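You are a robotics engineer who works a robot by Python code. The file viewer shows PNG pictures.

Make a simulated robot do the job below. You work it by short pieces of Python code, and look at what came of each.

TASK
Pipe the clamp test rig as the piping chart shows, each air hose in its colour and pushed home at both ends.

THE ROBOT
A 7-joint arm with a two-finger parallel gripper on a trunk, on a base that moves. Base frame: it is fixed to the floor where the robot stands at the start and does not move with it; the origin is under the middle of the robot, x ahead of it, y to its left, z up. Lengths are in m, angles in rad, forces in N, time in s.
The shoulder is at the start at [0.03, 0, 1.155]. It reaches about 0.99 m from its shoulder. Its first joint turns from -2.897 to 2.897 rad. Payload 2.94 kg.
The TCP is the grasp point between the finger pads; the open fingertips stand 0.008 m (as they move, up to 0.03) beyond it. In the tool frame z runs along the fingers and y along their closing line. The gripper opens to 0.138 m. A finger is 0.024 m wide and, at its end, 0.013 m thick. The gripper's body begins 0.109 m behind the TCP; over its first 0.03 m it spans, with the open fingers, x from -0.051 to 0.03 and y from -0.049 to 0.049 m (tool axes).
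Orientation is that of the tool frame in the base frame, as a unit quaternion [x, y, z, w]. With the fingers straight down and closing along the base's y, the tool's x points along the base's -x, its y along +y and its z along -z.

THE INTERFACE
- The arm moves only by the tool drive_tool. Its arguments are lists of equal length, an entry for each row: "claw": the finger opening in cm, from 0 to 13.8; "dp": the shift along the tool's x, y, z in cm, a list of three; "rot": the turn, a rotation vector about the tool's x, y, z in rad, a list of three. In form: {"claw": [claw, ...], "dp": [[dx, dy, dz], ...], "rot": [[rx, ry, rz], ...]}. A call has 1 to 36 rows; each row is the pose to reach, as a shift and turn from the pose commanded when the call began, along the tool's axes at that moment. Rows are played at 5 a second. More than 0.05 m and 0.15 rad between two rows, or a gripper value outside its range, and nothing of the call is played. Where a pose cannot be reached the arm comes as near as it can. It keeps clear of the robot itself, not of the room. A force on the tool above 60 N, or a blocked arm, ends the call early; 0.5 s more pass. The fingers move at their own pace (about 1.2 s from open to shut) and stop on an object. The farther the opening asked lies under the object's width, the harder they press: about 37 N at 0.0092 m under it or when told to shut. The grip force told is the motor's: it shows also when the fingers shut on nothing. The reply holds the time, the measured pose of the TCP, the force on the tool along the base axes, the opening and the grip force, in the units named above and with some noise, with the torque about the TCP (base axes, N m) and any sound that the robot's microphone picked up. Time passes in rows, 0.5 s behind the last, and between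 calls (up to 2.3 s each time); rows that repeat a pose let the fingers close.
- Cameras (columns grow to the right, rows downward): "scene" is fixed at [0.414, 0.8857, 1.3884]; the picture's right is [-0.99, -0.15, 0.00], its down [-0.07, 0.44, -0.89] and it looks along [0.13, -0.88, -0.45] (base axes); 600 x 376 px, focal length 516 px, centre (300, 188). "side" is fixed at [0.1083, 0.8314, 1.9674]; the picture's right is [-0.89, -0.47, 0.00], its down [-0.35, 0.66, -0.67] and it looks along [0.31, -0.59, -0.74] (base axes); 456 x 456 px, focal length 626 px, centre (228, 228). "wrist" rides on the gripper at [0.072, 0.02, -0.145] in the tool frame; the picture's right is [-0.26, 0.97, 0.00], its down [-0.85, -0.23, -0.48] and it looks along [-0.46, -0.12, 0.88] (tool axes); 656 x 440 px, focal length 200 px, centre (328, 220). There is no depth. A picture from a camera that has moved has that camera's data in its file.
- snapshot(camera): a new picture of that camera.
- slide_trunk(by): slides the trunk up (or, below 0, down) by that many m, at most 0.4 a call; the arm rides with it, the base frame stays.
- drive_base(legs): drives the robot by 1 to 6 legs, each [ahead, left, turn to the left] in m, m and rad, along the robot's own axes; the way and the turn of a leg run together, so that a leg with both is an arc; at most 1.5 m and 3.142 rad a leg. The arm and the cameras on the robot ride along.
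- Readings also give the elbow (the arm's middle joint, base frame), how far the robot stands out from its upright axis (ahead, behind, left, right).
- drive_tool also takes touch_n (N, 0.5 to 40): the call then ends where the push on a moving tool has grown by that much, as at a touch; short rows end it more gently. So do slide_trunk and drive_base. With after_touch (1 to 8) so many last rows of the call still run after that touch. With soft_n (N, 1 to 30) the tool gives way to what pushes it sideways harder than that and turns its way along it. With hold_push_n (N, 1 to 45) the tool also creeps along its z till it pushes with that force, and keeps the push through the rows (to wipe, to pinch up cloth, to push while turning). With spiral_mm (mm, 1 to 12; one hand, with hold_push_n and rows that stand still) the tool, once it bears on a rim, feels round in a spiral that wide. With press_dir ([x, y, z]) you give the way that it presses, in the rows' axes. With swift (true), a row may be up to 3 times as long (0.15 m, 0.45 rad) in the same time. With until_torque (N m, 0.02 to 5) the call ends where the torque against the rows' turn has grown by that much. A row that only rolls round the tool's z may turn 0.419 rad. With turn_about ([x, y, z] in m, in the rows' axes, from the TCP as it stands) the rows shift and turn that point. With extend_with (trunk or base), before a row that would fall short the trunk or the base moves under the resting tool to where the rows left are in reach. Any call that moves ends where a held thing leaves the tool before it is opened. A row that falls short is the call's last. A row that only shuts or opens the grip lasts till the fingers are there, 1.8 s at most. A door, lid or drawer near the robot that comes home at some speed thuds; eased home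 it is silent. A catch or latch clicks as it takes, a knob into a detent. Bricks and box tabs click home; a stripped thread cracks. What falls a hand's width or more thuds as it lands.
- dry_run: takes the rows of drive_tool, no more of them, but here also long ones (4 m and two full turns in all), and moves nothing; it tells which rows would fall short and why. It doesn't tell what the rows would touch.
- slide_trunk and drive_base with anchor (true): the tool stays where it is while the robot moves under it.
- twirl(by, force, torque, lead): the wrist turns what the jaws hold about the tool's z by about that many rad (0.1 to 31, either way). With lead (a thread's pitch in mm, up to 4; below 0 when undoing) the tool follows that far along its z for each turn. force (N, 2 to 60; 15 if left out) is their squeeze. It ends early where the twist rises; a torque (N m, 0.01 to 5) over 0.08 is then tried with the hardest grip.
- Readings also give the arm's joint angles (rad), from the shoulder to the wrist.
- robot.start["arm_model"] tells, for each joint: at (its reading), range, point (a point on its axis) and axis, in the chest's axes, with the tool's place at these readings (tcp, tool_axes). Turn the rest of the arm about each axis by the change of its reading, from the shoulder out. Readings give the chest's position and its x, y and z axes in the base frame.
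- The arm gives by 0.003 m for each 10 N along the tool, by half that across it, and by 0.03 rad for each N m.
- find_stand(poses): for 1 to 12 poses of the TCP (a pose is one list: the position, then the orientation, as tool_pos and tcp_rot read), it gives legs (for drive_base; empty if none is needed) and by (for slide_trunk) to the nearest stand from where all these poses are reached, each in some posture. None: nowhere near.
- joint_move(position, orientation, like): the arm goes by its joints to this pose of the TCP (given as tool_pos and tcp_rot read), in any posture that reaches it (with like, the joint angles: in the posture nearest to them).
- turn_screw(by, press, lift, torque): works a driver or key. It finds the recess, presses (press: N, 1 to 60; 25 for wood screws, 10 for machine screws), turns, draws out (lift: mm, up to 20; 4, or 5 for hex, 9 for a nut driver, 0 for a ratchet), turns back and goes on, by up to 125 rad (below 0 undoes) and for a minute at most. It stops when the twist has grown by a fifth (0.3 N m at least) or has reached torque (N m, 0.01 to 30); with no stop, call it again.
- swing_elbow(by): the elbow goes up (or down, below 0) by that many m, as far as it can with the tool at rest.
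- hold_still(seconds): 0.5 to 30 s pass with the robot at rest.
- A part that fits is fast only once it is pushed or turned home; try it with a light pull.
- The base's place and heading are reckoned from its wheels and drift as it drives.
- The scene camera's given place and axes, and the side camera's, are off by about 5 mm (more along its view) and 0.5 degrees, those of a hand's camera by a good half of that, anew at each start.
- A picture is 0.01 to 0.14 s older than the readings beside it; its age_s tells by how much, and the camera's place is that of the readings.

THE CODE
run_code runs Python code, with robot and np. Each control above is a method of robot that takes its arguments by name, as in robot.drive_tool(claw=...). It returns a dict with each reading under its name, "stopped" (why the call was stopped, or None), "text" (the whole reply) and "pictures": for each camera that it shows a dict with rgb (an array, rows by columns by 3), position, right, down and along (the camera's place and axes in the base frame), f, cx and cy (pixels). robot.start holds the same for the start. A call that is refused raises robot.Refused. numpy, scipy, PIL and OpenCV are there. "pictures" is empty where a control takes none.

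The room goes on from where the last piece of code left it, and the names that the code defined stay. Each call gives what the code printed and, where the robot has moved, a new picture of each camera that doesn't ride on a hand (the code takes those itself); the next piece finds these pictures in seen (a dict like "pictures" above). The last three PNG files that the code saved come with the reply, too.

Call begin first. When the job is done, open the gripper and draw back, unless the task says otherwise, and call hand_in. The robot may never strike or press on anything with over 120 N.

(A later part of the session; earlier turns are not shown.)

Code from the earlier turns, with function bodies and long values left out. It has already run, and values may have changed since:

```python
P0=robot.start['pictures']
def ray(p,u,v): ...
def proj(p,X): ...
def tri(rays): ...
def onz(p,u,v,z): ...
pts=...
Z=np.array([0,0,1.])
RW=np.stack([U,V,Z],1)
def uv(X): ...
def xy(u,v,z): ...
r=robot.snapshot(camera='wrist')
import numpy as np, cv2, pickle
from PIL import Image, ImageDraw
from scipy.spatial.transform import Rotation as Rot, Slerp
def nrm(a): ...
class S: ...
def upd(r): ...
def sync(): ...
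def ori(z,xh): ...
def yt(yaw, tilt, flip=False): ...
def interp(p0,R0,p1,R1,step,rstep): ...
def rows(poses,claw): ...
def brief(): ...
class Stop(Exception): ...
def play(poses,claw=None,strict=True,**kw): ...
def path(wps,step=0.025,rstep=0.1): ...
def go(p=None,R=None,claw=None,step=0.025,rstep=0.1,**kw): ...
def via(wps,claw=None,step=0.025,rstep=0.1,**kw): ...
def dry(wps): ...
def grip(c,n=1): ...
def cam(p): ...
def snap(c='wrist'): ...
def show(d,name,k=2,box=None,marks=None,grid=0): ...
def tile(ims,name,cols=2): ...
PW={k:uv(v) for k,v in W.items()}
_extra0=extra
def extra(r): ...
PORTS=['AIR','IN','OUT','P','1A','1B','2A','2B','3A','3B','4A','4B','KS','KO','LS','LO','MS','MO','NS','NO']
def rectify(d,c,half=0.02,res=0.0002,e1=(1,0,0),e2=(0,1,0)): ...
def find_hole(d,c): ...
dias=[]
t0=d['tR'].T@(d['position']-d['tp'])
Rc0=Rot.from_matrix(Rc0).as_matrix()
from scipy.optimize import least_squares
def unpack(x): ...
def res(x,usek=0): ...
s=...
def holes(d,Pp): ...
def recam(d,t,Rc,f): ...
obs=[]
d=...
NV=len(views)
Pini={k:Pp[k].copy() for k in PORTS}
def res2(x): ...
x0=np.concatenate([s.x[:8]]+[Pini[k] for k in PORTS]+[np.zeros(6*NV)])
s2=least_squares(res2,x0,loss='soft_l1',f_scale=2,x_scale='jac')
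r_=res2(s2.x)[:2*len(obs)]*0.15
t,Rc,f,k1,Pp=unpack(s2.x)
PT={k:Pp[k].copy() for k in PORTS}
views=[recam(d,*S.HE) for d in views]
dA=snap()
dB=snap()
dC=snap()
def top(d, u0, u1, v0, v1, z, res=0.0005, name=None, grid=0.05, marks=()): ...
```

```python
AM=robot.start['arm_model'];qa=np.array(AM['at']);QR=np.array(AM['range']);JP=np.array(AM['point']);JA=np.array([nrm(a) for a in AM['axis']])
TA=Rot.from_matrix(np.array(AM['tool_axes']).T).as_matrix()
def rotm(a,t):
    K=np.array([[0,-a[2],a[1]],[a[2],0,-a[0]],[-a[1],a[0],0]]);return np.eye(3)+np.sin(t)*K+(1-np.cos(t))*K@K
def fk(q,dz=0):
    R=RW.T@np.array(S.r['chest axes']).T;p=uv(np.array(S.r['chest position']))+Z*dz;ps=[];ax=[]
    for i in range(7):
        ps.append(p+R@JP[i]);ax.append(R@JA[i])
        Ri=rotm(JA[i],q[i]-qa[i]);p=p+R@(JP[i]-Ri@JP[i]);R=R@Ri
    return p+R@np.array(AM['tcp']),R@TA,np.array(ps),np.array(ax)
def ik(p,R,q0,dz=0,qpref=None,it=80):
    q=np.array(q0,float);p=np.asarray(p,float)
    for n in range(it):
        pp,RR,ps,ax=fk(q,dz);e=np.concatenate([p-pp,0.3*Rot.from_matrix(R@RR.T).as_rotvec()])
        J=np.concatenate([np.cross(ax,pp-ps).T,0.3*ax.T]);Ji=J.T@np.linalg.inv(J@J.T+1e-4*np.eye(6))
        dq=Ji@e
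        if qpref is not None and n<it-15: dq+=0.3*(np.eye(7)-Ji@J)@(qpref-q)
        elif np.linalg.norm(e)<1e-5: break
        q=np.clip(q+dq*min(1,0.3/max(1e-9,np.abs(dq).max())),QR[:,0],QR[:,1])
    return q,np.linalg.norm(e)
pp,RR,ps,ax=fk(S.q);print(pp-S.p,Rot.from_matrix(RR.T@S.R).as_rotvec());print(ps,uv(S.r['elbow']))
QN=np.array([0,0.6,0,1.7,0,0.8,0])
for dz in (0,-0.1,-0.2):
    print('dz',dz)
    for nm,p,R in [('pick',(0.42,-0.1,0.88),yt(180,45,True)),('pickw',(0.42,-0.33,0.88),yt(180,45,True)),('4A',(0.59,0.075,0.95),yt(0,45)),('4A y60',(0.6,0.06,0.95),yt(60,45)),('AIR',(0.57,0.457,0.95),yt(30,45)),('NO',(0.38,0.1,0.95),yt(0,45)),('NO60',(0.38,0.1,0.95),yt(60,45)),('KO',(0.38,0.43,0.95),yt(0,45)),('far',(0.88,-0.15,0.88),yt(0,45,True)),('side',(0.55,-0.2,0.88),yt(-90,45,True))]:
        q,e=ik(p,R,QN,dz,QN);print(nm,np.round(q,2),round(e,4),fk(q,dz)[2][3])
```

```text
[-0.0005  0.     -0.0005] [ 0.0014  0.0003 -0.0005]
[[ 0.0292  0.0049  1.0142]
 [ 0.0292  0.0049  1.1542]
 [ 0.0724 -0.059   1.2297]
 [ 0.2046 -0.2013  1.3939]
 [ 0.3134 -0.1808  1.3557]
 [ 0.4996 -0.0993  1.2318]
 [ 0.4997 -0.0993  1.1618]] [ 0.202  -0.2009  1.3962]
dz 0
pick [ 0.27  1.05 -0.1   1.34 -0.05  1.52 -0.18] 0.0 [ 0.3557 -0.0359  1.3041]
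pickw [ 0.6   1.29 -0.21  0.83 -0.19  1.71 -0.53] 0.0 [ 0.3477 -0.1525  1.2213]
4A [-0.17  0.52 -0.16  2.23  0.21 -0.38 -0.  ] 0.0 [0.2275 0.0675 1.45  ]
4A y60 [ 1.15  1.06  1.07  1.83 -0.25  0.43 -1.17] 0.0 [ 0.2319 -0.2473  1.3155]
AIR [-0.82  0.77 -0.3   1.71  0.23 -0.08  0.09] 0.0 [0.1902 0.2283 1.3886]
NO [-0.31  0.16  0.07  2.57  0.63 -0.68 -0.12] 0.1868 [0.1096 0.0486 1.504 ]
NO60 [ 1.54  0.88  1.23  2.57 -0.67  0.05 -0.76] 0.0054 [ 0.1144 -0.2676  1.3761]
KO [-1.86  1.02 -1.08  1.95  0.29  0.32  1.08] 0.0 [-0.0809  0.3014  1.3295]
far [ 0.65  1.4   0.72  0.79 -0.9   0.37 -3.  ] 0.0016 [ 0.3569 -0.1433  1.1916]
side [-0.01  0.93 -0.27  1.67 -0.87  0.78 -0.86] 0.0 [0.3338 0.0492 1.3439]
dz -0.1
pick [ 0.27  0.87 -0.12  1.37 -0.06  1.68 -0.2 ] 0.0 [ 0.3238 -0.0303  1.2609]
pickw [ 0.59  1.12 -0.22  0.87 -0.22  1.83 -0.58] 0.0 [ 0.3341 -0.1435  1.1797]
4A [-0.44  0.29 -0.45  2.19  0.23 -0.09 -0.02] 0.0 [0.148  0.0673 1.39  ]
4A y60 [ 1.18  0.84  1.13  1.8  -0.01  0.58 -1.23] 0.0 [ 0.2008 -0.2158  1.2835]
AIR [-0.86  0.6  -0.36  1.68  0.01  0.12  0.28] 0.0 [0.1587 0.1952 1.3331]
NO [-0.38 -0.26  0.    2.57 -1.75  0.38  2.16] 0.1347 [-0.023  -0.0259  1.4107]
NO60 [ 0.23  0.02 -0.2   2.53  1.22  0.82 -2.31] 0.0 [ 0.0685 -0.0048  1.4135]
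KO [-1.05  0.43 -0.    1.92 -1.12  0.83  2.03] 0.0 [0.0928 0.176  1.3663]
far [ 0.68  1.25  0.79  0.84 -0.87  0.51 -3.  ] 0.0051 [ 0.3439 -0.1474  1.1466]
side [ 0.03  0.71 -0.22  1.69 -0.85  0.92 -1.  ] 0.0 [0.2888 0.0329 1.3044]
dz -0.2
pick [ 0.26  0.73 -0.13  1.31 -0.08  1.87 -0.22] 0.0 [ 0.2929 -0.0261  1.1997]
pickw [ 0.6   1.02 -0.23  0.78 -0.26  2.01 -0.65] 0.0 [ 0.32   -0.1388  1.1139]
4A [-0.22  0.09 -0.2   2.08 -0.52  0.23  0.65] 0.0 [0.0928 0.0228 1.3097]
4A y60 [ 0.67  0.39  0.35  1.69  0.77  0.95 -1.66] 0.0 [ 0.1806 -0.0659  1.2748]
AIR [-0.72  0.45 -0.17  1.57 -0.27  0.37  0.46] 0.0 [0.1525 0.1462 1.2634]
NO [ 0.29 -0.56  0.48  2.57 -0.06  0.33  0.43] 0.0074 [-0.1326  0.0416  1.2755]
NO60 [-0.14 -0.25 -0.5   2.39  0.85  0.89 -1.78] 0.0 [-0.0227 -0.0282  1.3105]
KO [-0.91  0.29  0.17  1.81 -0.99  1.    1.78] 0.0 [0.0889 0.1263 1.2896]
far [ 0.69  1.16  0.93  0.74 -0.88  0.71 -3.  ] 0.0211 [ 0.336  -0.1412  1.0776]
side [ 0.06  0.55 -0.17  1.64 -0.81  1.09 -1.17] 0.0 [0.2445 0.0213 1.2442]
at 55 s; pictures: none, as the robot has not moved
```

```python
def jmove(p,R,like=None):
    kw={} if like is None else dict(like=[float(a) for a in like])
    r=upd(robot.joint_move(position=(RW@np.asarray(p,float)).tolist(),orientation=Rot.from_matrix(RW@R).as_quat().tolist(),**kw))
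    e=extra(r)
    if e: print('  >>',e)
    S.cp=np.asarray(p,float).copy();S.cR=R.copy()
    if r['stopped'] or np.linalg.norm(S.p-S.cp)>0.005: sync()
    return r
go((0.45,0.0,1.10),yt(0,0))
q,e=ik((0.45,0.0,1.10),yt(0,0),QN,0,QN);print(q)
jmove((0.45,0.0,1.10),yt(0,0),q);print(brief())
via([((0.338,-0.09,1.0),None),((0.338,-0.09,0.90),None)],claw=1.3);print(brief())
r=go((0.338,-0.09,0.865),step=0.0015,touch_n=3,strict=False);print(r['text']);print(brief())
r=upd(robot.hold_still(seconds=1));print(brief(),r['mean force'])
d=snap();show(d,'w',3,(200,100,480,340))
```

```text
[ 0.097   0.1699 -0.084   1.8806  0.0163  1.0916 -0.0267]
Traceback (most recent call last):
  File "code11", line 12, in <module>
    jmove((0.45,0.0,1.10),yt(0,0),q);print(brief())
    ~~~~~^^^^^^^^^^^^^^^^^^^^^^^^^^^
  File "code11", line 4, in jmove
    r=upd(robot.joint_move(position=(RW@np.asarray(p,float)).tolist(),orientation=Rot.from_matrix(RW@R).as_quat().tolist(),**kw))
          ~~~~~~~~~~~~~~~~^^^^^^^^^^^^^^^^^^^^^^^^^^^^^^^^^^^^^^^^^^^^^^^^^^^^^^^^^^^^^^^^^^^^^^^^^^^^^^^^^^^^^^^^^^^^^^^^^^^^^^
Refused: it found no way there; nothing moved
at 57 s; pictures: scene, side
```

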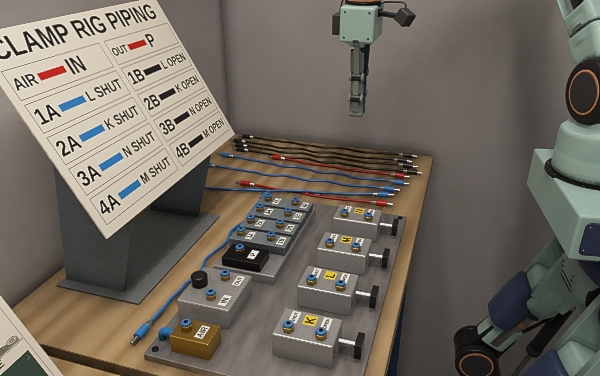

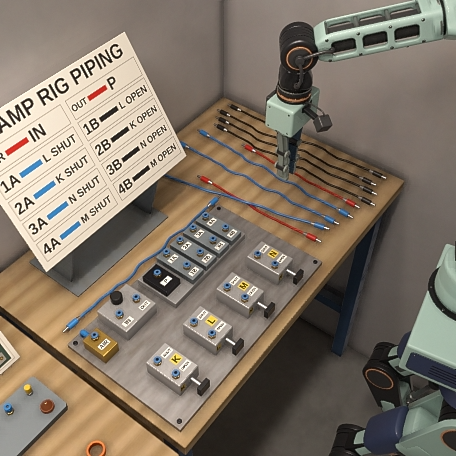

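```python
print(brief())
q=S.q.copy();q[5]=0.0
p1,R1,ps,_=fk(q);print(p1,R1[:,2],ps)
q2=q.copy();q2[4]=0;q2[6]=q[6]+q[4]
print(fk(q2)[:2])
```

```text
p=[ 0.4493 -0.001   1.1005] w=0.0142 g=0.1 F=[ 0.5 -0.   0.4] q=[ 1.29  0.67  1.55  1.88  2.44 -1.31 -2.52]
[0.6626 0.1535 1.3015] [ 0.7859  0.5622 -0.2576] [[ 0.0293  0.005   1.014 ]
 [ 0.0293  0.005   1.154 ]
 [ 0.0578 -0.0554  1.2388]
 [ 0.1555 -0.1823  1.4363]
 [ 0.2618 -0.1332  1.4329]
 [ 0.4489  0.0006  1.3716]
 [ 0.5039  0.04    1.3536]]
(array([0.6626, 0.1535, 1.3015]), array([[-0.508 , -0.3526,  0.7859],
       [ 0.3494,  0.7496,  0.5622],
       [-0.7873,  0.5601, -0.2576]]))
at 57 s; pictures: none, as the robot has not moved
```

```python
o,dd=ray(S.FC['side'],374/3,96/3);print('chart top',o+dd*(0.033-o[1])/dd[1])
go((0.50,-0.03,1.05),yt(30,30));print(brief())
for i in range(2):
    q=S.q.copy();q[5]=0.0
    p1,R1,ps,_=fk(q);print(p1,R1[:,2])
    if p1[0]<0.66 and p1[2]>1.0: go(p1,R1);print(brief())
```

```text
chart top [0.8448 0.033  1.2774]
p=[ 0.5004 -0.0328  1.0499] w=0.0142 g=0.1 F=[ 0.2  0.2 -0.1] q=[ 1.63  1.    1.67  2.17  2.01 -0.81 -2.95]
[0.5902 0.0635 1.2208] [ 0.7616  0.6018 -0.2407]
  >> the forearm leant on something, up to 4 N
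p=[0.5882 0.0634 1.2224] w=0.0142 g=0.0 F=[ 0.7 -0.1  0.3] q=[ 1.6   1.18  1.77  2.18  1.55 -0.2  -2.58]
[0.5771 0.0856 1.2718] [ 0.7249  0.6859 -0.0645]
  >> the forearm leant on something, up to 23 N | stops so far: 1 | stopped in row 3: the arm was blocked (forearm on something outside); the commanded pose is now the measured one
Traceback (most recent call last):
  File "code13", line 7, in <module>
    if p1[0]<0.66 and p1[2]>1.0: go(p1,R1);print(brief())
                                 ~~^^^^^^^
Stop: stopped in row 3: the arm was blocked (forearm on something outside); the commanded pose is now the measured one p=[0.5807 0.0782 1.2542] w=0.0142 g=0.2 F=[-0.6  0.5  0. ] q=[ 1.59  1.26  1.82  2.18  1.59 -0.18 -2.66]
at 63 s; pictures: scene, side
```

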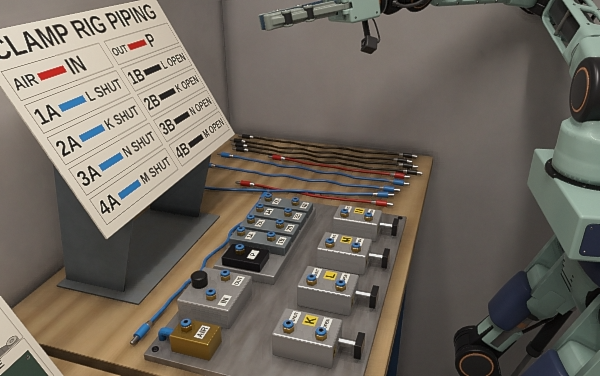

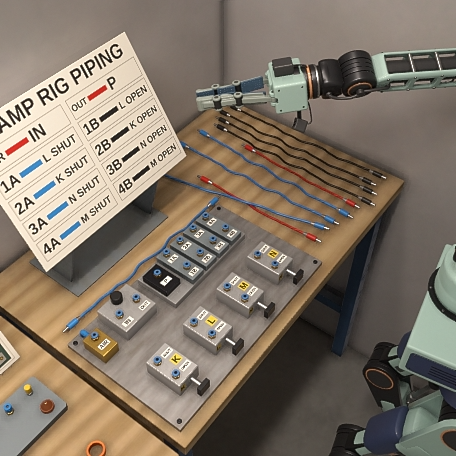

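```python
print(uv(S.r['elbow']),fk(S.q)[2],S.r['stands out'],S.r['robot x, y, heading'])
r=upd(robot.swing_elbow(by=0.15));print(extra(r));sync();print(brief(),uv(S.r['elbow']))
```

```text
[ 0.1102 -0.3309  1.2704] [[ 0.0292  0.0069  1.0145]
 [ 0.0291  0.0072  1.1545]
 [ 0.0433 -0.0945  1.1877]
 [ 0.109  -0.3248  1.2733]
 [ 0.2103 -0.2679  1.2885]
 [ 0.3782 -0.0992  1.2926]
 [ 0.4302 -0.0535  1.2824]] [0.622, 0.283, 0.283, 0.413] [0.0029, -0.0014, 0.002]
out of reach, approached as far as the arm can: row 1 | the forearm leant on something, up to 16 N | stops so far: 1
p=[0.581  0.0766 1.252 ] w=0.0142 g=0.0 F=[-0.5  1.  -0.7] q=[ 1.62  1.12  1.75  2.18  1.83 -0.02 -2.83] [ 0.0957 -0.3124  1.3206]
at 64 s; pictures: scene, side
```

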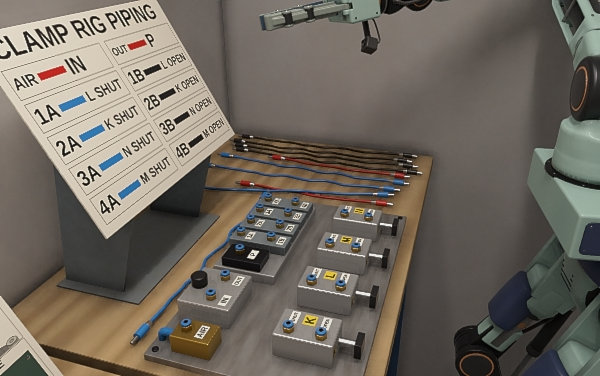

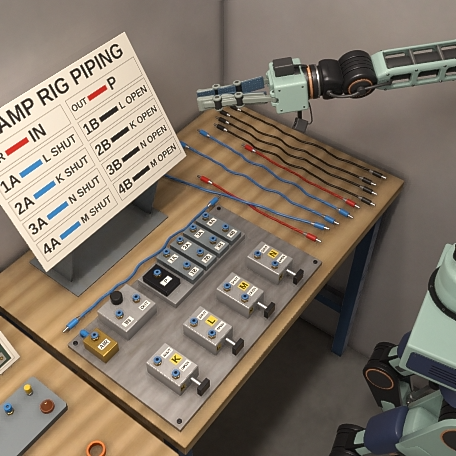

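```python
q=S.q.copy();q2=q.copy();q2[4]=0.0;q2[6]=q[6]+q[4]
q2,e=ik(S.p,S.R,q2);print(q2,e,fk(q2)[2][3])
jmove(S.p,S.R,q2);print(brief(),uv(S.r['elbow']))
```

```text
[ 1.6266  1.0998  1.7334  2.18    0.0045  0.0042 -0.9931] 4.6990383418340416e-07 [ 0.0965 -0.308   1.325 ]
  >> stops so far: 1
p=[0.58   0.0769 1.2516] w=0.0142 g=0.0 F=[ 0.1 -0.5  0.1] q=[ 1.62  1.1   1.73  2.18  1.37  0.   -2.36] [ 0.098  -0.3079  1.3245]
at 67 s; pictures: scene, side
```

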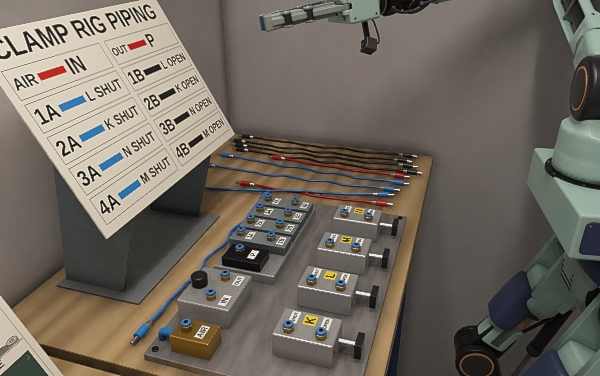

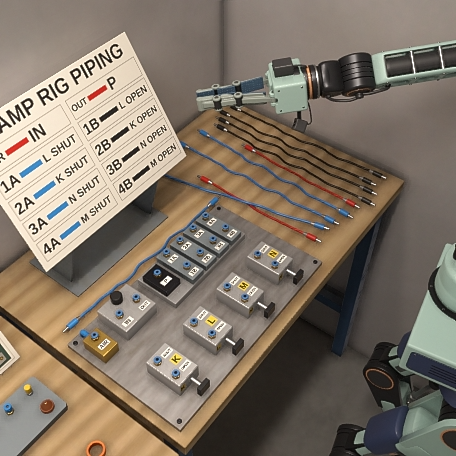

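```python
pT=np.array([0.56,0.08,1.14]);RT=yt(20,35)
qT,e=ik(pT,RT,QN,0,np.array([0,0.3,0,1.9,0,0.6,0]));print(qT,e)
for a in np.linspace(0,1,6):
    pp,RR,ps,_=fk(S.q+(qT-S.q)*a);print(pp,ps[3],ps[5])
jmove(pT,RT,qT);print(brief(),uv(S.r['elbow']))
```

```text
[ 0.142   0.0887  0.0407  2.0196  0.3642  0.4695 -0.5694] 2.7709242607053594e-07
[0.5818 0.0766 1.2528] [ 0.0971 -0.3079  1.3259] [ 0.3794 -0.1008  1.2916]
[0.5793 0.1517 1.1234] [ 0.1725 -0.2441  1.3773] [ 0.4188 -0.0385  1.2332]
[0.5598 0.1706 1.0368] [ 0.2092 -0.1623  1.423 ] [ 0.4349 -0.0018  1.2061]
[0.552  0.15   1.0124] [ 0.204  -0.0813  1.4621] [0.442  0.0167 1.2224]
[0.5579 0.1157 1.0527] [ 0.1618 -0.0198  1.4929] [0.4378 0.027  1.28  ]
[0.56 0.08 1.14] [0.0958 0.0073 1.5126] [0.4134 0.0267 1.3628]
  >> stops so far: 1
p=[0.5607 0.0801 1.1401] w=0.0142 g=0.2 F=[0.4 0.4 0.3] q=[ 0.24  0.09  0.15  2.02  0.34  0.47 -0.55] [0.0982 0.0066 1.5113]
at 71 s; pictures: scene, side
```

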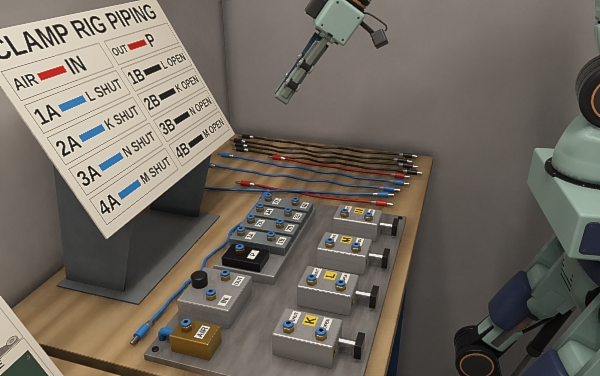

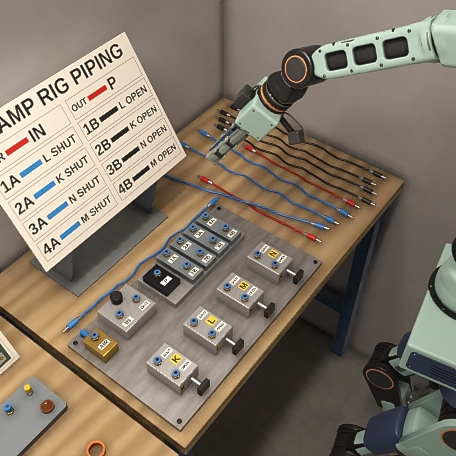

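```python
TS=[((0,s*0.015,0.0),0.012) for s in(1,-1)]+[((0,s*0.022,-0.04),0.016) for s in(1,-1)]+[((0,s*0.04,-0.085),0.016) for s in(1,-1)]
TS+=[((x,y,z),0.004) for x in(-0.049,0.028) for y in(-0.047,0,0.047) for z in(-0.111,-0.15,-0.175)]
TS+=[((0.078,0.02,-0.155),0.028),((-0.05,0,-0.16),0.025),((0,0,-0.2),0.045),((0,0,-0.272),0.06)]
TSP=np.array([a for a,b in TS],float);TSR=np.array([b for a,b in TS])
def boxd(X,lo,hi):
    return np.linalg.norm(np.maximum(0,np.maximum(np.array(lo)-X,X-np.array(hi))),axis=-1)
C0=np.array([0.695,0.033,1.018]);CE=nrm([0.15,0,0.259]);CN=np.cross(CE,[0,1,0])
def clear(p,R,q=None,dz=0):
    P=TSP.copy();P[:6,1]+=np.sign(P[:6,1])*max(0,S.claw/100-0.014)/2*np.array([1,1,1,1,.5,.5])
    X=p+P@R.T;r=TSR.copy();nt=len(X)
    if q is not None:
        ps=fk(q,dz)[2];X=np.vstack([X]+[ps[3]+(ps[5]-ps[3])*a for a in np.linspace(0,0.9,7)]);r=np.concatenate([r,[0.065]+[0.055]*6])
    Y=np.stack([(X-C0)@CE,X[:,1]-C0[1],(X-C0)@CN],-1)
    out={'chart':(boxd(Y,(0,0,0),(0.30,0.42,0.008))-r).min(),'legs':(boxd(X,(0.735,0.10,0.85),(0.88,0.385,1.06))-r).min(),
         'wall':(X[:,1]+0.385-r).min(),'back':(0.97-X[:,0]-r).min(),'table':(boxd(X[2:],(0.31,-0.39,0),(1.0,1.5,0.853))-r[2:]).min(),
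         'rig':(boxd(X[2:],(0.345,0.05,0.8),(0.64,0.48,0.918))-r[2:]).min(),'nb':(boxd(X,(0.68,0.55,0.8),(1.0,1.2,1.3))-r).min()}
    return out
def check(poses,q0=None,dz=0,verbose=False):
    q=S.q.copy() if q0 is None else np.array(q0);worst={};emax=0;j6=9;lim=9;ev=9
    for p,R in poses:
        q,e=ik(p,R,q,dz,it=20);emax=max(emax,e);j6=min(j6,q[5]);lim=min(lim,np.minimum(q-QR[:,0],QR[:,1]-q).min());ev=min(ev,fk(q,dz)[2][3][1])
        for k,v in clear(p,R,q,dz).items(): worst[k]=min(worst.get(k,9),v)
    if verbose: print({k:round(float(v),3) for k,v in worst.items() if v<0.08},'err',round(emax,4),'minJ6',round(j6,2),'lim',round(lim,2),'elbow v',round(ev,2),'q',np.round(q,2))
    return worst,emax,q,ev
_play0=play
def play(poses,claw=None,strict=True,force=False,**kw):
    if claw is not None: S.claw=claw
    if kw: return _play0(poses,None,strict,**kw)
    for i in range(0,len(poses),15):
        if not force:
            w,e,q,ev=check(poses[i:i+15] if i else poses)
            bad={k:round(float(v),3) for k,v in w.items() if v<(0.003 if k in('table','rig') else 0.012)}
            if bad or e>0.003 or ev<-0.26: raise Stop(f'predicted trouble {bad} ikerr {e:.4f} elbow {ev:.3f} q {np.round(q,2)} '+brief())
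        r=_play0(poses[i:i+15],None,strict)
        if r['stopped']: return r
        if uv(r['elbow'])[1]<-0.26: raise Stop('elbow near wall '+str(uv(r['elbow']))+brief())
    return r
def extra(r):
    return ' | '.join(l for l in _extra0(r).split(' | ') if not l.startswith(('joints allow','stops so far')))
wps=[((0.45,-0.03,1.05),yt(0,0)),((0.338,-0.09,1.0),None),((0.338,-0.09,0.90),None)]
check(path(wps),verbose=True)
via(wps,claw=1.3);print(brief())
r=go((0.338,-0.09,0.865),step=0.0015,touch_n=3,strict=False);print(brief())
r=upd(robot.hold_still(seconds=1));print(brief(),r['mean force'])
d=snap();show(d,'w',4,(230,130,430,300),grid=10)
```

```text
{'table': 0.071} err 0.0 minJ6 0.39 lim 0.17 elbow v -0.03 q [ 0.4   0.36 -0.06  2.4   0.06  0.39 -0.35]
p=[ 0.3376 -0.0895  0.9017] w=0.0128 g=0.1 F=[-0.1  0.2  0.1] q=[ 0.33  0.35 -0.14  2.39  0.12  0.4  -0.42]
  >> stopped in row 17: the force on the tool changed by as much as was asked; the commanded pose now lies on the row's line, as far along as the tool got
p=[ 0.3373 -0.0889  0.8783] w=0.0128 g=0.0 F=[0.  0.  0.6] q=[ 0.36  0.42 -0.11  2.4   0.15  0.33 -0.44]
p=[ 0.3374 -0.0893  0.8775] w=0.0128 g=0.0 F=[-0.3  0.4 -0.6] q=[ 0.35  0.42 -0.11  2.4   0.15  0.33 -0.44] [0.08, 0.24, 0.06]
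at 80 s; pictures: scene, side, w.png
```

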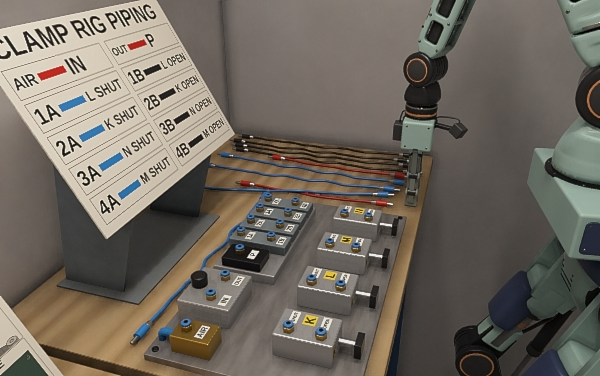

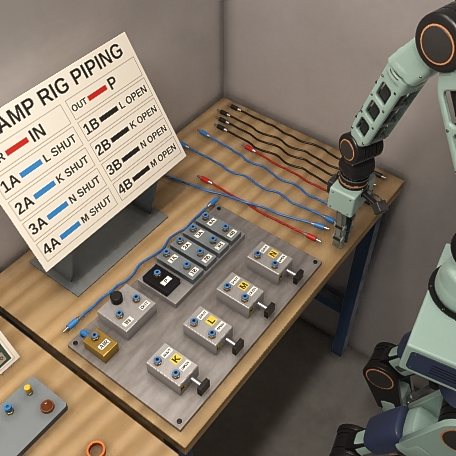

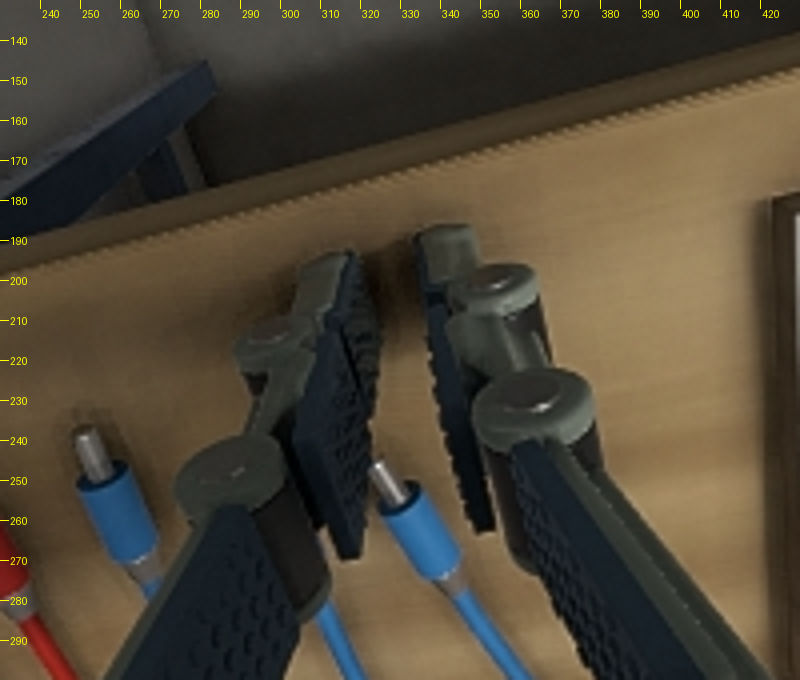

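```python
def tcam(d=None):
    t,Rc,f=S.HE
    return dict(position=t,right=Rc[:,0],down=Rc[:,1],along=Rc[:,2],f=f,cx=328.,cy=220.,rgb=None if d is None else d['rgb'])
for px in [(319,193),(333.5,189),(303,238),(320,269.5),(349,263)]:
    o,dd=ray(tcam(),*px);print(px,o+dd*(0.012-o[0])/dd[0],o+dd*(-0.012-o[0])/dd[0])
# plug heights from several views
for nm,uv_ in [('red',(0.399,-0.0586)),('blue2',(0.394,-0.132))]:
    rays=[]
    for dv in [dA,dB,dC,views[0],views[1],views[6],views[15]]:
        im,X=rectify(dv,(uv_[0],uv_[1],0.858),0.02);f=im.astype(float)
        m=((f[...,0]-f[...,1])>70) if nm=='red' else ((f[...,2]-f[...,0])>35)
        m=cv2.morphologyEx(m.astype(np.uint8),cv2.MORPH_OPEN,np.ones((3,3)))
        n,lab,st,ce=cv2.connectedComponentsWithStats(m)
        if n<2: continue
        i=lab[100,100]
        if i: rays.append(ray(dv,*proj(dv,X[lab==i].mean(0))))
    print(nm,tri(rays))
go(S.cp+[0,0,0.06])
TH=55
Rp=yt(180,TH,True)
wps=[((0.36,-0.08,0.95),Rp),((0.352,-0.08,0.895),None)]
check(path(wps),verbose=True);via(wps);print(brief())
r=go((0.352,-0.08,0.865),step=0.001,touch_n=3,strict=False);print(brief())
r=upd(robot.hold_still(seconds=1));print(brief(),r['mean force'],S.R[:,2])
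d=snap();show(d,'w',4,(230,130,430,300),grid=10)
```

```text
(319, 193) [ 0.012  -0.0063  0.0242] [-0.012  -0.0166  0.0933]
(333.5, 189) [0.012  0.0067 0.0249] [-0.012   0.0019  0.0943]
(303, 238) [ 0.012  -0.0126 -0.0442] [-0.012  -0.0256 -0.0039]
(320, 269.5) [ 0.012  -0.0013 -0.0735] [-0.012  -0.0094 -0.0455]
(349, 263) [ 0.012   0.0117 -0.0731] [-0.012   0.0089 -0.045 ]
red (array([ 0.3982, -0.0574,  0.8586]), [0.001025152857761896, 0.0008782325377864671, 0.00040642299522470026, 0.001277131865243569, 0.00044612705065047876, 0.00031410703914820865, 0.000340984624147296])
blue2 (array([ 0.3932, -0.1323,  0.8575]), [0.0008369153167688548, 0.0007124138258374893, 0.00046002259678461975, 0.0013352673988566762, 0.000559427486512911, 0.00037596412886835913, 0.0006028259336198559])
{'table': 0.049, 'rig': 0.078} err 0.0 minJ6 0.64 lim 0.26 elbow v -0.02 q [ 0.2   1.02 -0.16  1.52 -0.02  1.55 -0.19]
p=[ 0.3537 -0.0804  0.8952] w=0.0128 g=0.0 F=[-0.4  0.   0.2] q=[ 0.2   1.02 -0.16  1.52 -0.03  1.56 -0.18]
  >> stopped in row 21: the force on the tool changed by as much as was asked; the commanded pose now lies on the row's line, as far along as the tool got
p=[ 0.3519 -0.0811  0.876 ] w=0.0128 g=0.0 F=[-0.7  0.2  0.5] q=[ 0.21  1.06 -0.16  1.5  -0.02  1.53 -0.18]
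p=[ 0.3519 -0.0811  0.876 ] w=0.0128 g=0.1 F=[-0.2  0.4  0.7] q=[ 0.21  1.06 -0.16  1.5  -0.02  1.53 -0.18] [-0.29, -0.31, 0.45] [-0.8172  0.0009 -0.5763]
at 90 s; pictures: scene, side, w.png
```

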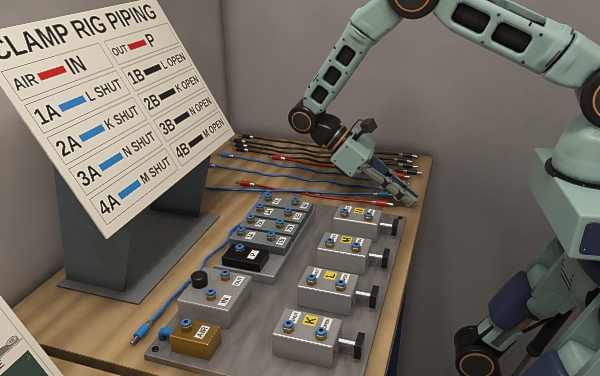

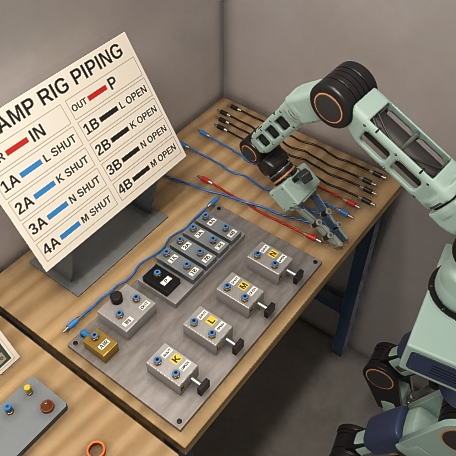

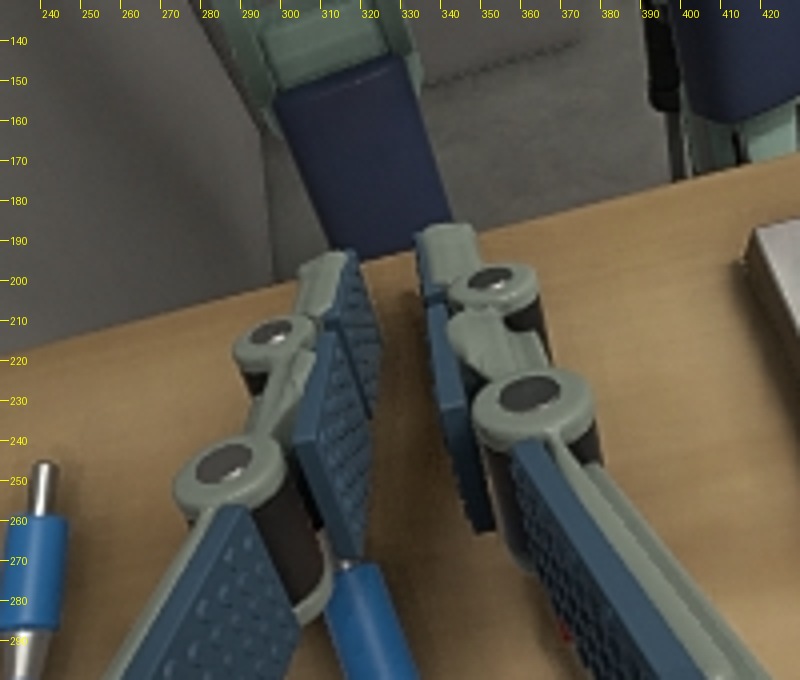

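```python
TZ=0.8515;CORN=np.array([-0.012,0,0.0255])
def pickpose(c,a,th=55,sc=0.0,h=0.0053,up=Z):
    a=nrm(a);n=nrm(up-a*(up@a));t=np.deg2rad(th)
    R=ori(a*np.sin(t)-n*np.cos(t),a*np.cos(t)+n*np.sin(t))
    return np.asarray(c)+a*sc-n*h-R@CORN,R
def settle(p,R=None,n=2,tol=0.0004):
    # trims the commanded pose until the measured one is on target
    R=S.cR.copy() if R is None else R
    for i in range(n):
        e=np.asarray(p)-S.p;dR=R@S.R.T
        if np.linalg.norm(e)<tol and np.linalg.norm(Rot.from_matrix(dR).as_rotvec())<0.006: break
        _play0([(S.cp+e,dR@S.cR)]*2)
    S.cp=np.asarray(p,float).copy() if np.linalg.norm(np.asarray(p)-S.p)<0.001 else S.p.copy();S.cR=S.R.copy()
def plugmarks(c,a):
    return [np.asarray(c)+nrm(a)*s for s in(-0.022,-0.012,0.012,0.026)]
c=np.array([0.403,-0.0998,0.858]);a=nrm([-1,-0.215,0])
p,R=pickpose(c,a)
go(S.cp+[0,0,0.04]);go(p+[0,0,0.035],R,claw=2.4);print(brief())
d=snap();tile([show(d,None,4,(230,130,430,300),proj(d,plugmarks(c,a)),grid=10),top(d,0.36,0.46,-0.16,-0.04,0.858,0.00015,grid=0.01,marks=plugmarks(c,a))],'t')
```

```text
p=[ 0.4189 -0.0974  0.9113] w=0.0239 g=0.0 F=[-1.2 -0.1  0.1] q=[ 0.17  1.11 -0.14  1.25 -0.16  1.72 -0.3 ]
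at 92 s; pictures: scene, side, t.png
```

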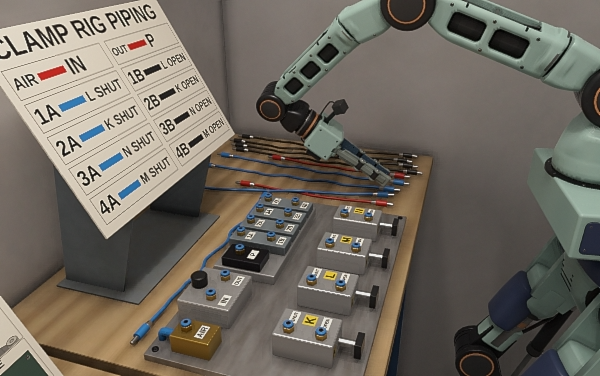

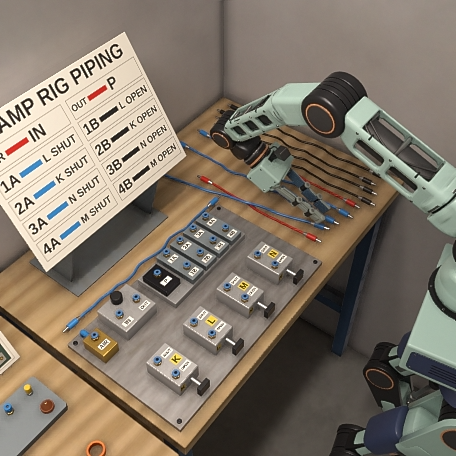

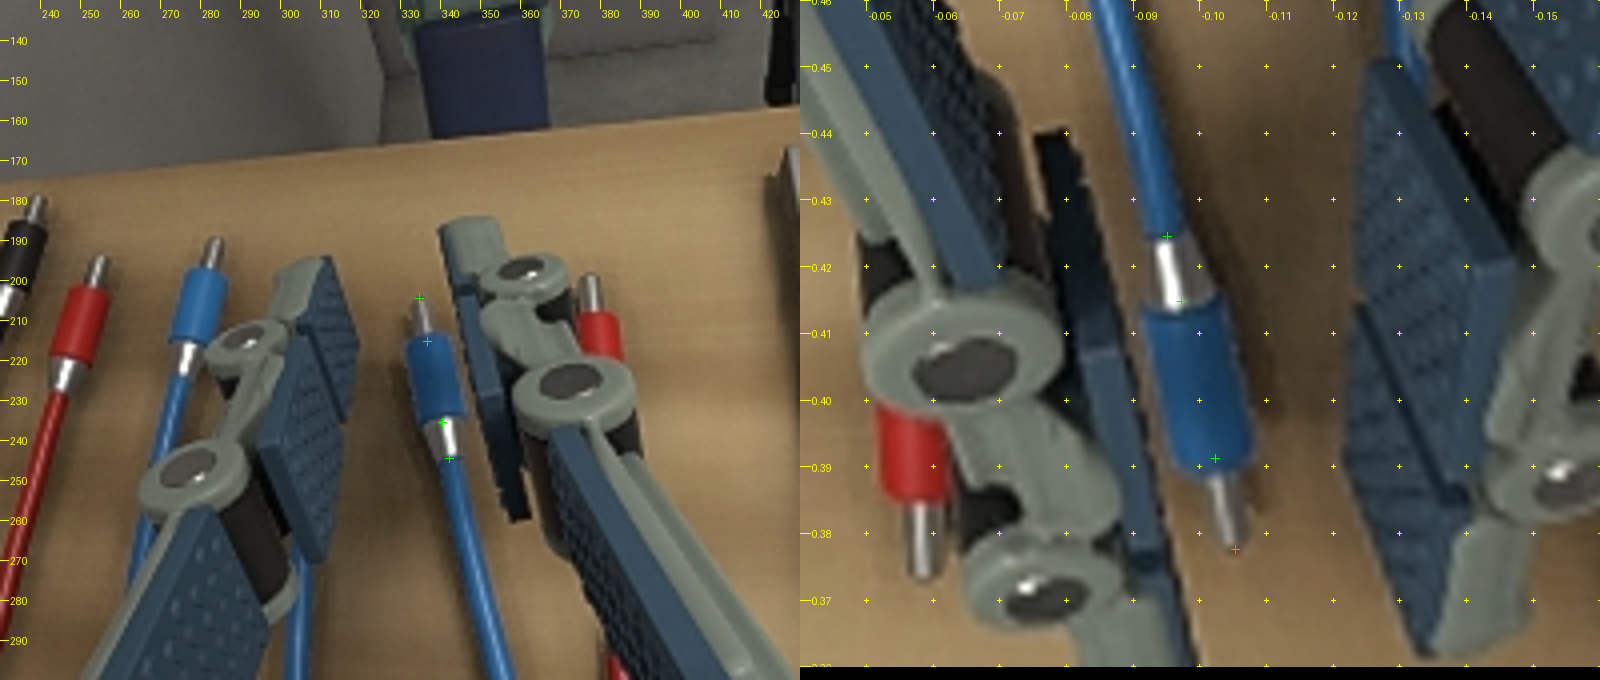

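```python
go(p+[0,0,0.008]);settle(p+[0,0,0.008],R);print(brief(),S.p-p)
r=go(p,step=0.002,touch_n=3,strict=False);print(brief(),S.p-p)
d0=snap()
grip(0.0,3);print(brief(),S.p-p)
HC=S.R.T@(c-S.p);HA=S.R.T@a;print(HC,HA)
d1=snap()
go(S.cp+[0,0,0.03],step=0.01);d2=snap();print(brief())
go(S.cp+[0.03,0,0.12],step=0.015);d3=snap();print(brief())
HC[1]=0;HA[1]=0
tile([show(tcam(x),None,6,(280,160,380,260),proj(tcam(),plugmarks(HC,HA)),grid=10) for x in (d0,d1,d2,d3)],'t')
tile([show(snap('scene'),None,4,(200,40,450,230)),show(snap('side'),None,4,(150,70,400,260))],'t2')
```

```text
p=[ 0.4169 -0.0971  0.8856] w=0.0239 g=0.1 F=[-0.3 -0.1  0.2] q=[ 0.17  1.15 -0.14  1.24 -0.15  1.67 -0.28] [ 0.0002 -0.0002  0.0084]
p=[ 0.4169 -0.0958  0.8781] w=0.0239 g=0.0 F=[ 0.1 -0.3  0.8] q=[ 0.17  1.16 -0.14  1.24 -0.15  1.66 -0.28] [0.0002 0.0011 0.0009]
p=[ 0.4168 -0.0959  0.8783] w=0.0126 g=36.8 F=[ 0.1 -0.6  0.2] q=[ 0.17  1.16 -0.14  1.24 -0.15  1.66 -0.28] [0.0001 0.001  0.0011]
[-0.0083 -0.0008  0.0234] [0.5768 0.0007 0.8169]
p=[ 0.4166 -0.0949  0.9084] w=0.0126 g=36.4 F=[ 0.7 -0.7 -0.3] q=[ 0.16  1.11 -0.14  1.26 -0.15  1.7  -0.28]
p=[ 0.4472 -0.0958  1.029 ] w=0.0126 g=36.7 F=[-0.2  0.1 -0.1] q=[ 0.16  0.98 -0.16  1.12 -0.18  1.96 -0.35]
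at 100 s; pictures: scene, side, t.png, t2.png
```

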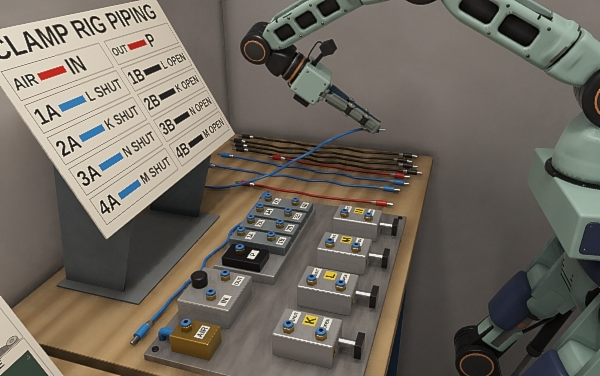

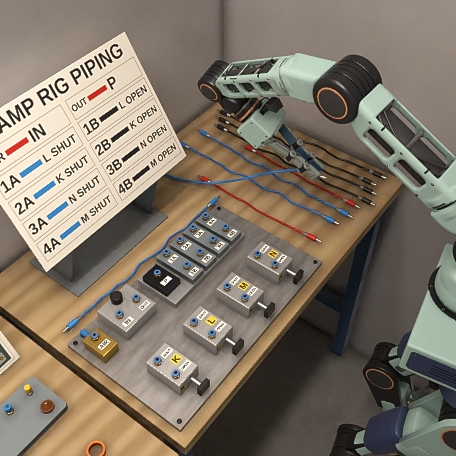

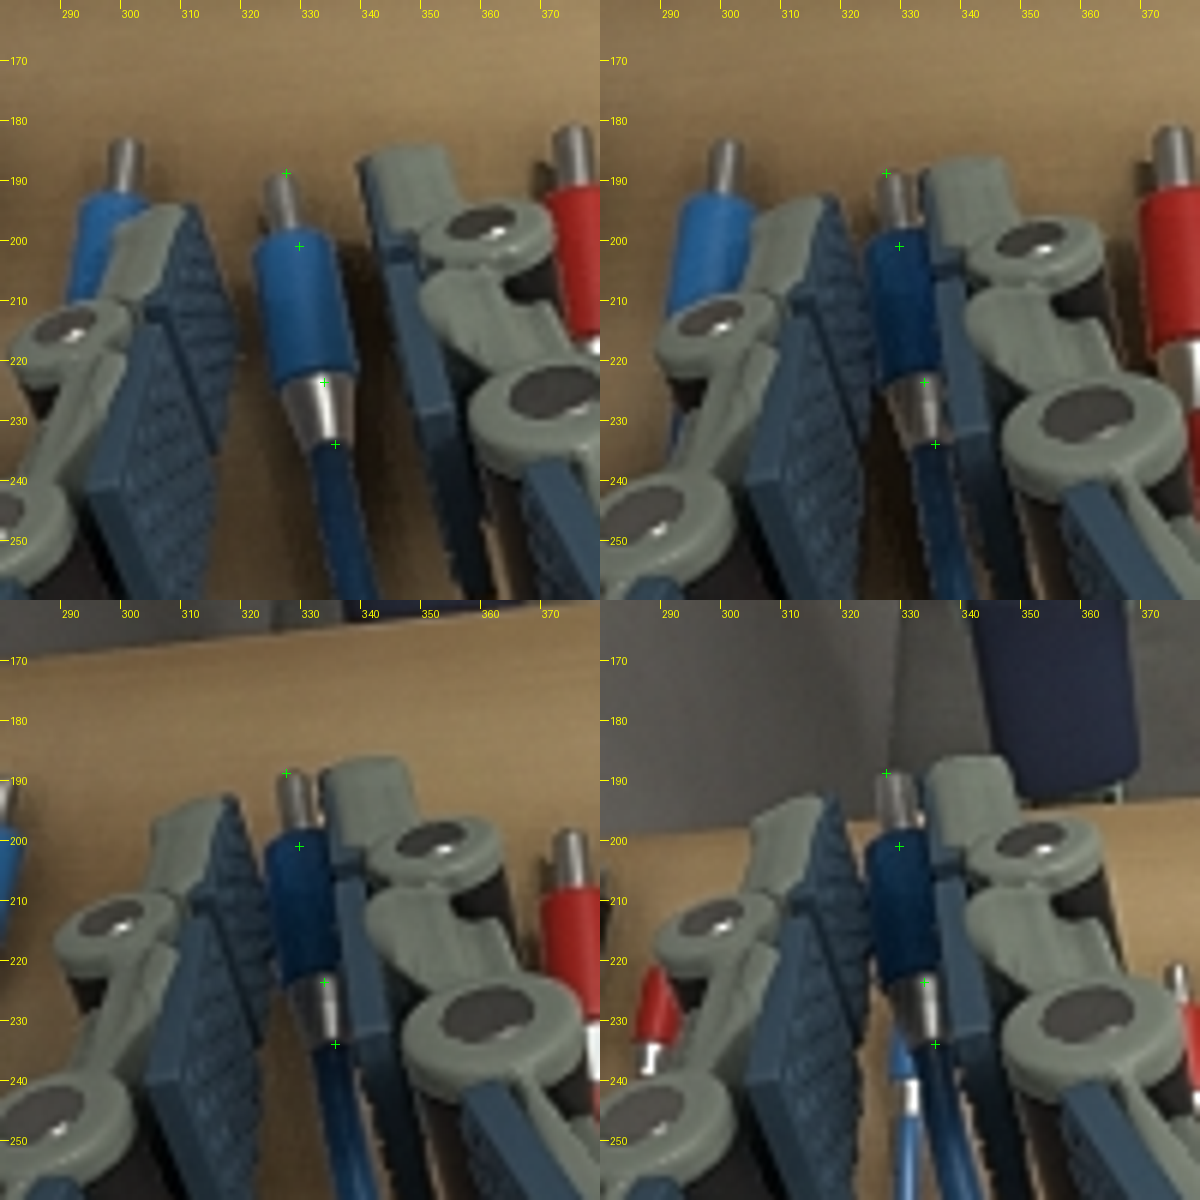

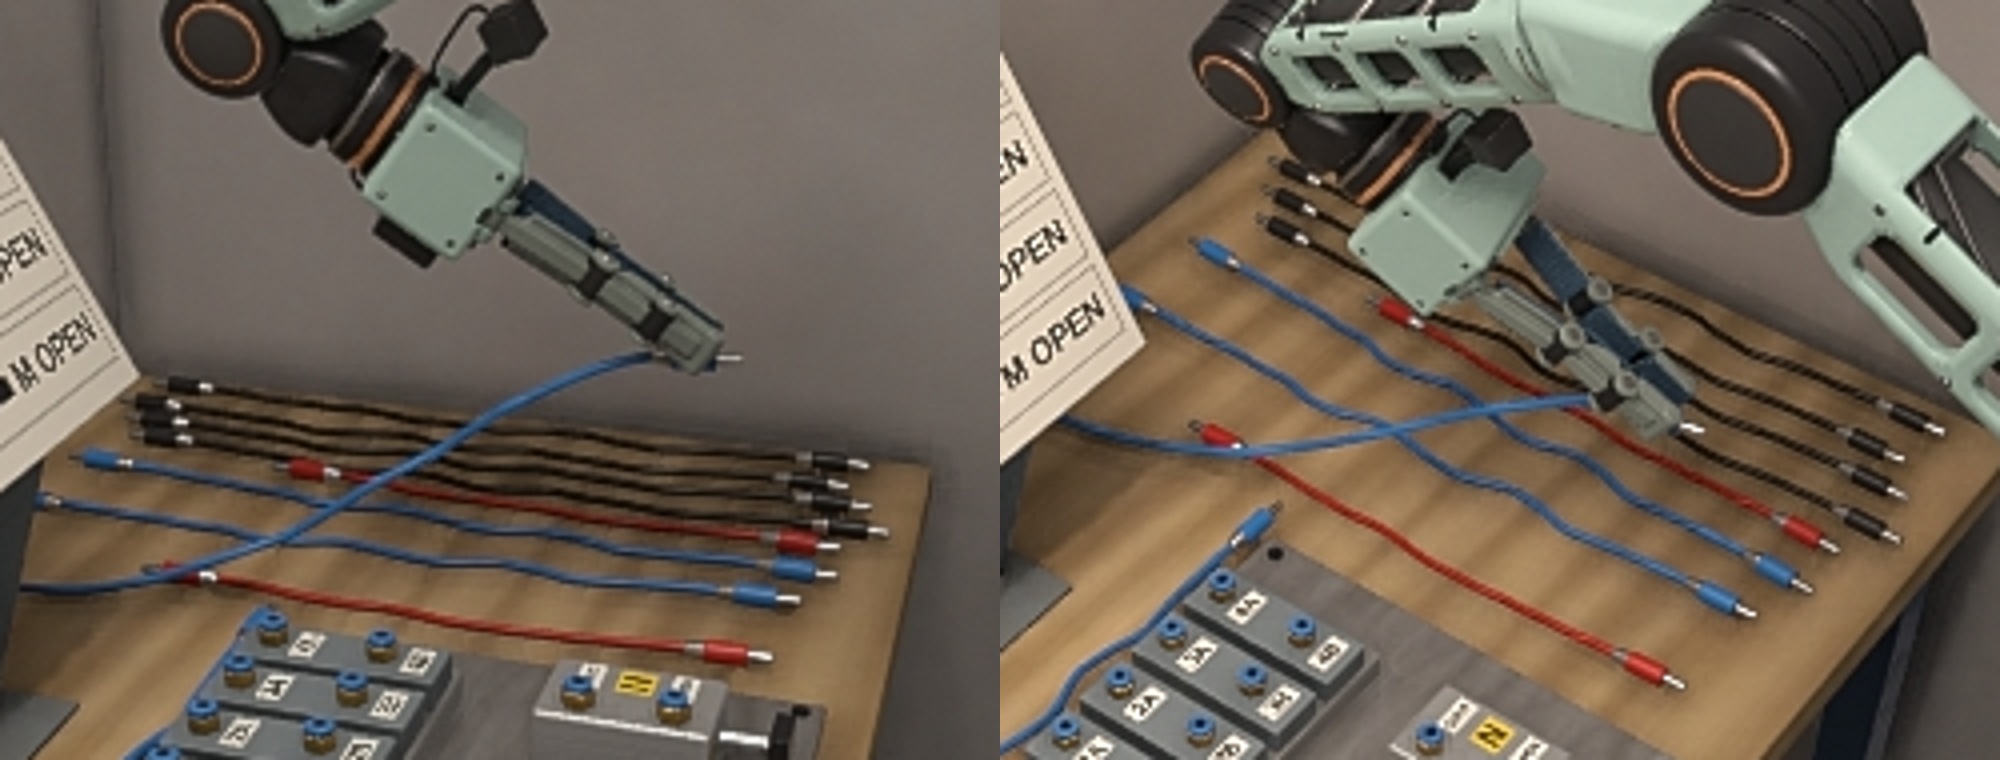

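```python
def holdpose(tip,yaw):
    # plug axis straight down, tip at `tip`, tool z heading yaw
    a=nrm(HA);n=nrm(np.array([0,0,1.])-a*a[2]);A=np.stack([a,n,np.cross(a,n)],1)
    h=np.array([np.cos(np.deg2rad(yaw)),np.sin(np.deg2rad(yaw)),0]);B=np.stack([-Z,h,np.cross(-Z,h)],1)
    R=B@A.T
    return np.asarray(tip,float)-R@(HC+0.026*a),R
def tipnow(): return S.p+S.R@(HC+0.026*nrm(HA))
def both(name='t2',k=3):
    tile([show(snap('scene'),None,k,(100,0,480,376)),show(snap('side'),None,k,(30,50,420,430))],name)
wps=[holdpose((0.50,-0.04,1.0),10),holdpose((0.52,-0.04,0.93),10)]
check(path(wps),verbose=True);via(wps);print(brief())
both()
```

```text
{} err 0.0 minJ6 0.2 lim 0.16 elbow v -0.04 q [ 0.52  0.3   0.14  2.38  2.08  0.22 -2.45]
p=[ 0.499  -0.0411  0.9719] w=0.0126 g=37.1 F=[0.1 0.2 0.2] q=[ 0.5   0.29  0.12  2.38  2.03  0.22 -2.39]
at 104 s; pictures: scene, side
```

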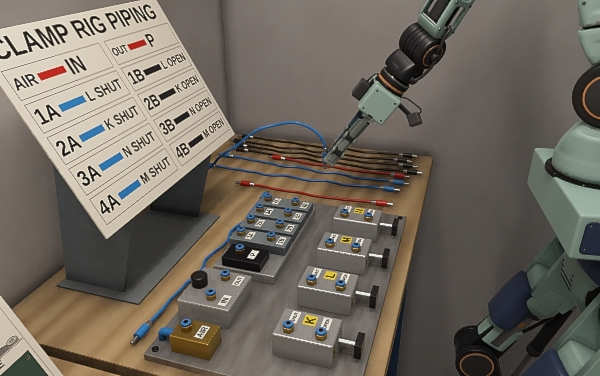

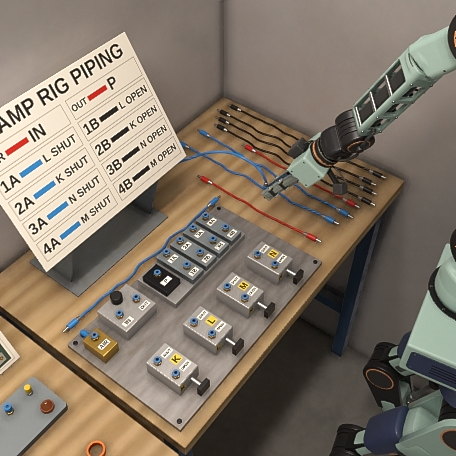

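```python
tile([show(snap('scene'),None,4,(170,60,420,240)),show(snap('side'),None,4,(130,80,380,260))],'a1')
d=snap();show(d,'a2',2,marks=proj(d,[tipnow()]))
```

```text
at 106 s; pictures: a1.png, a2.png
```

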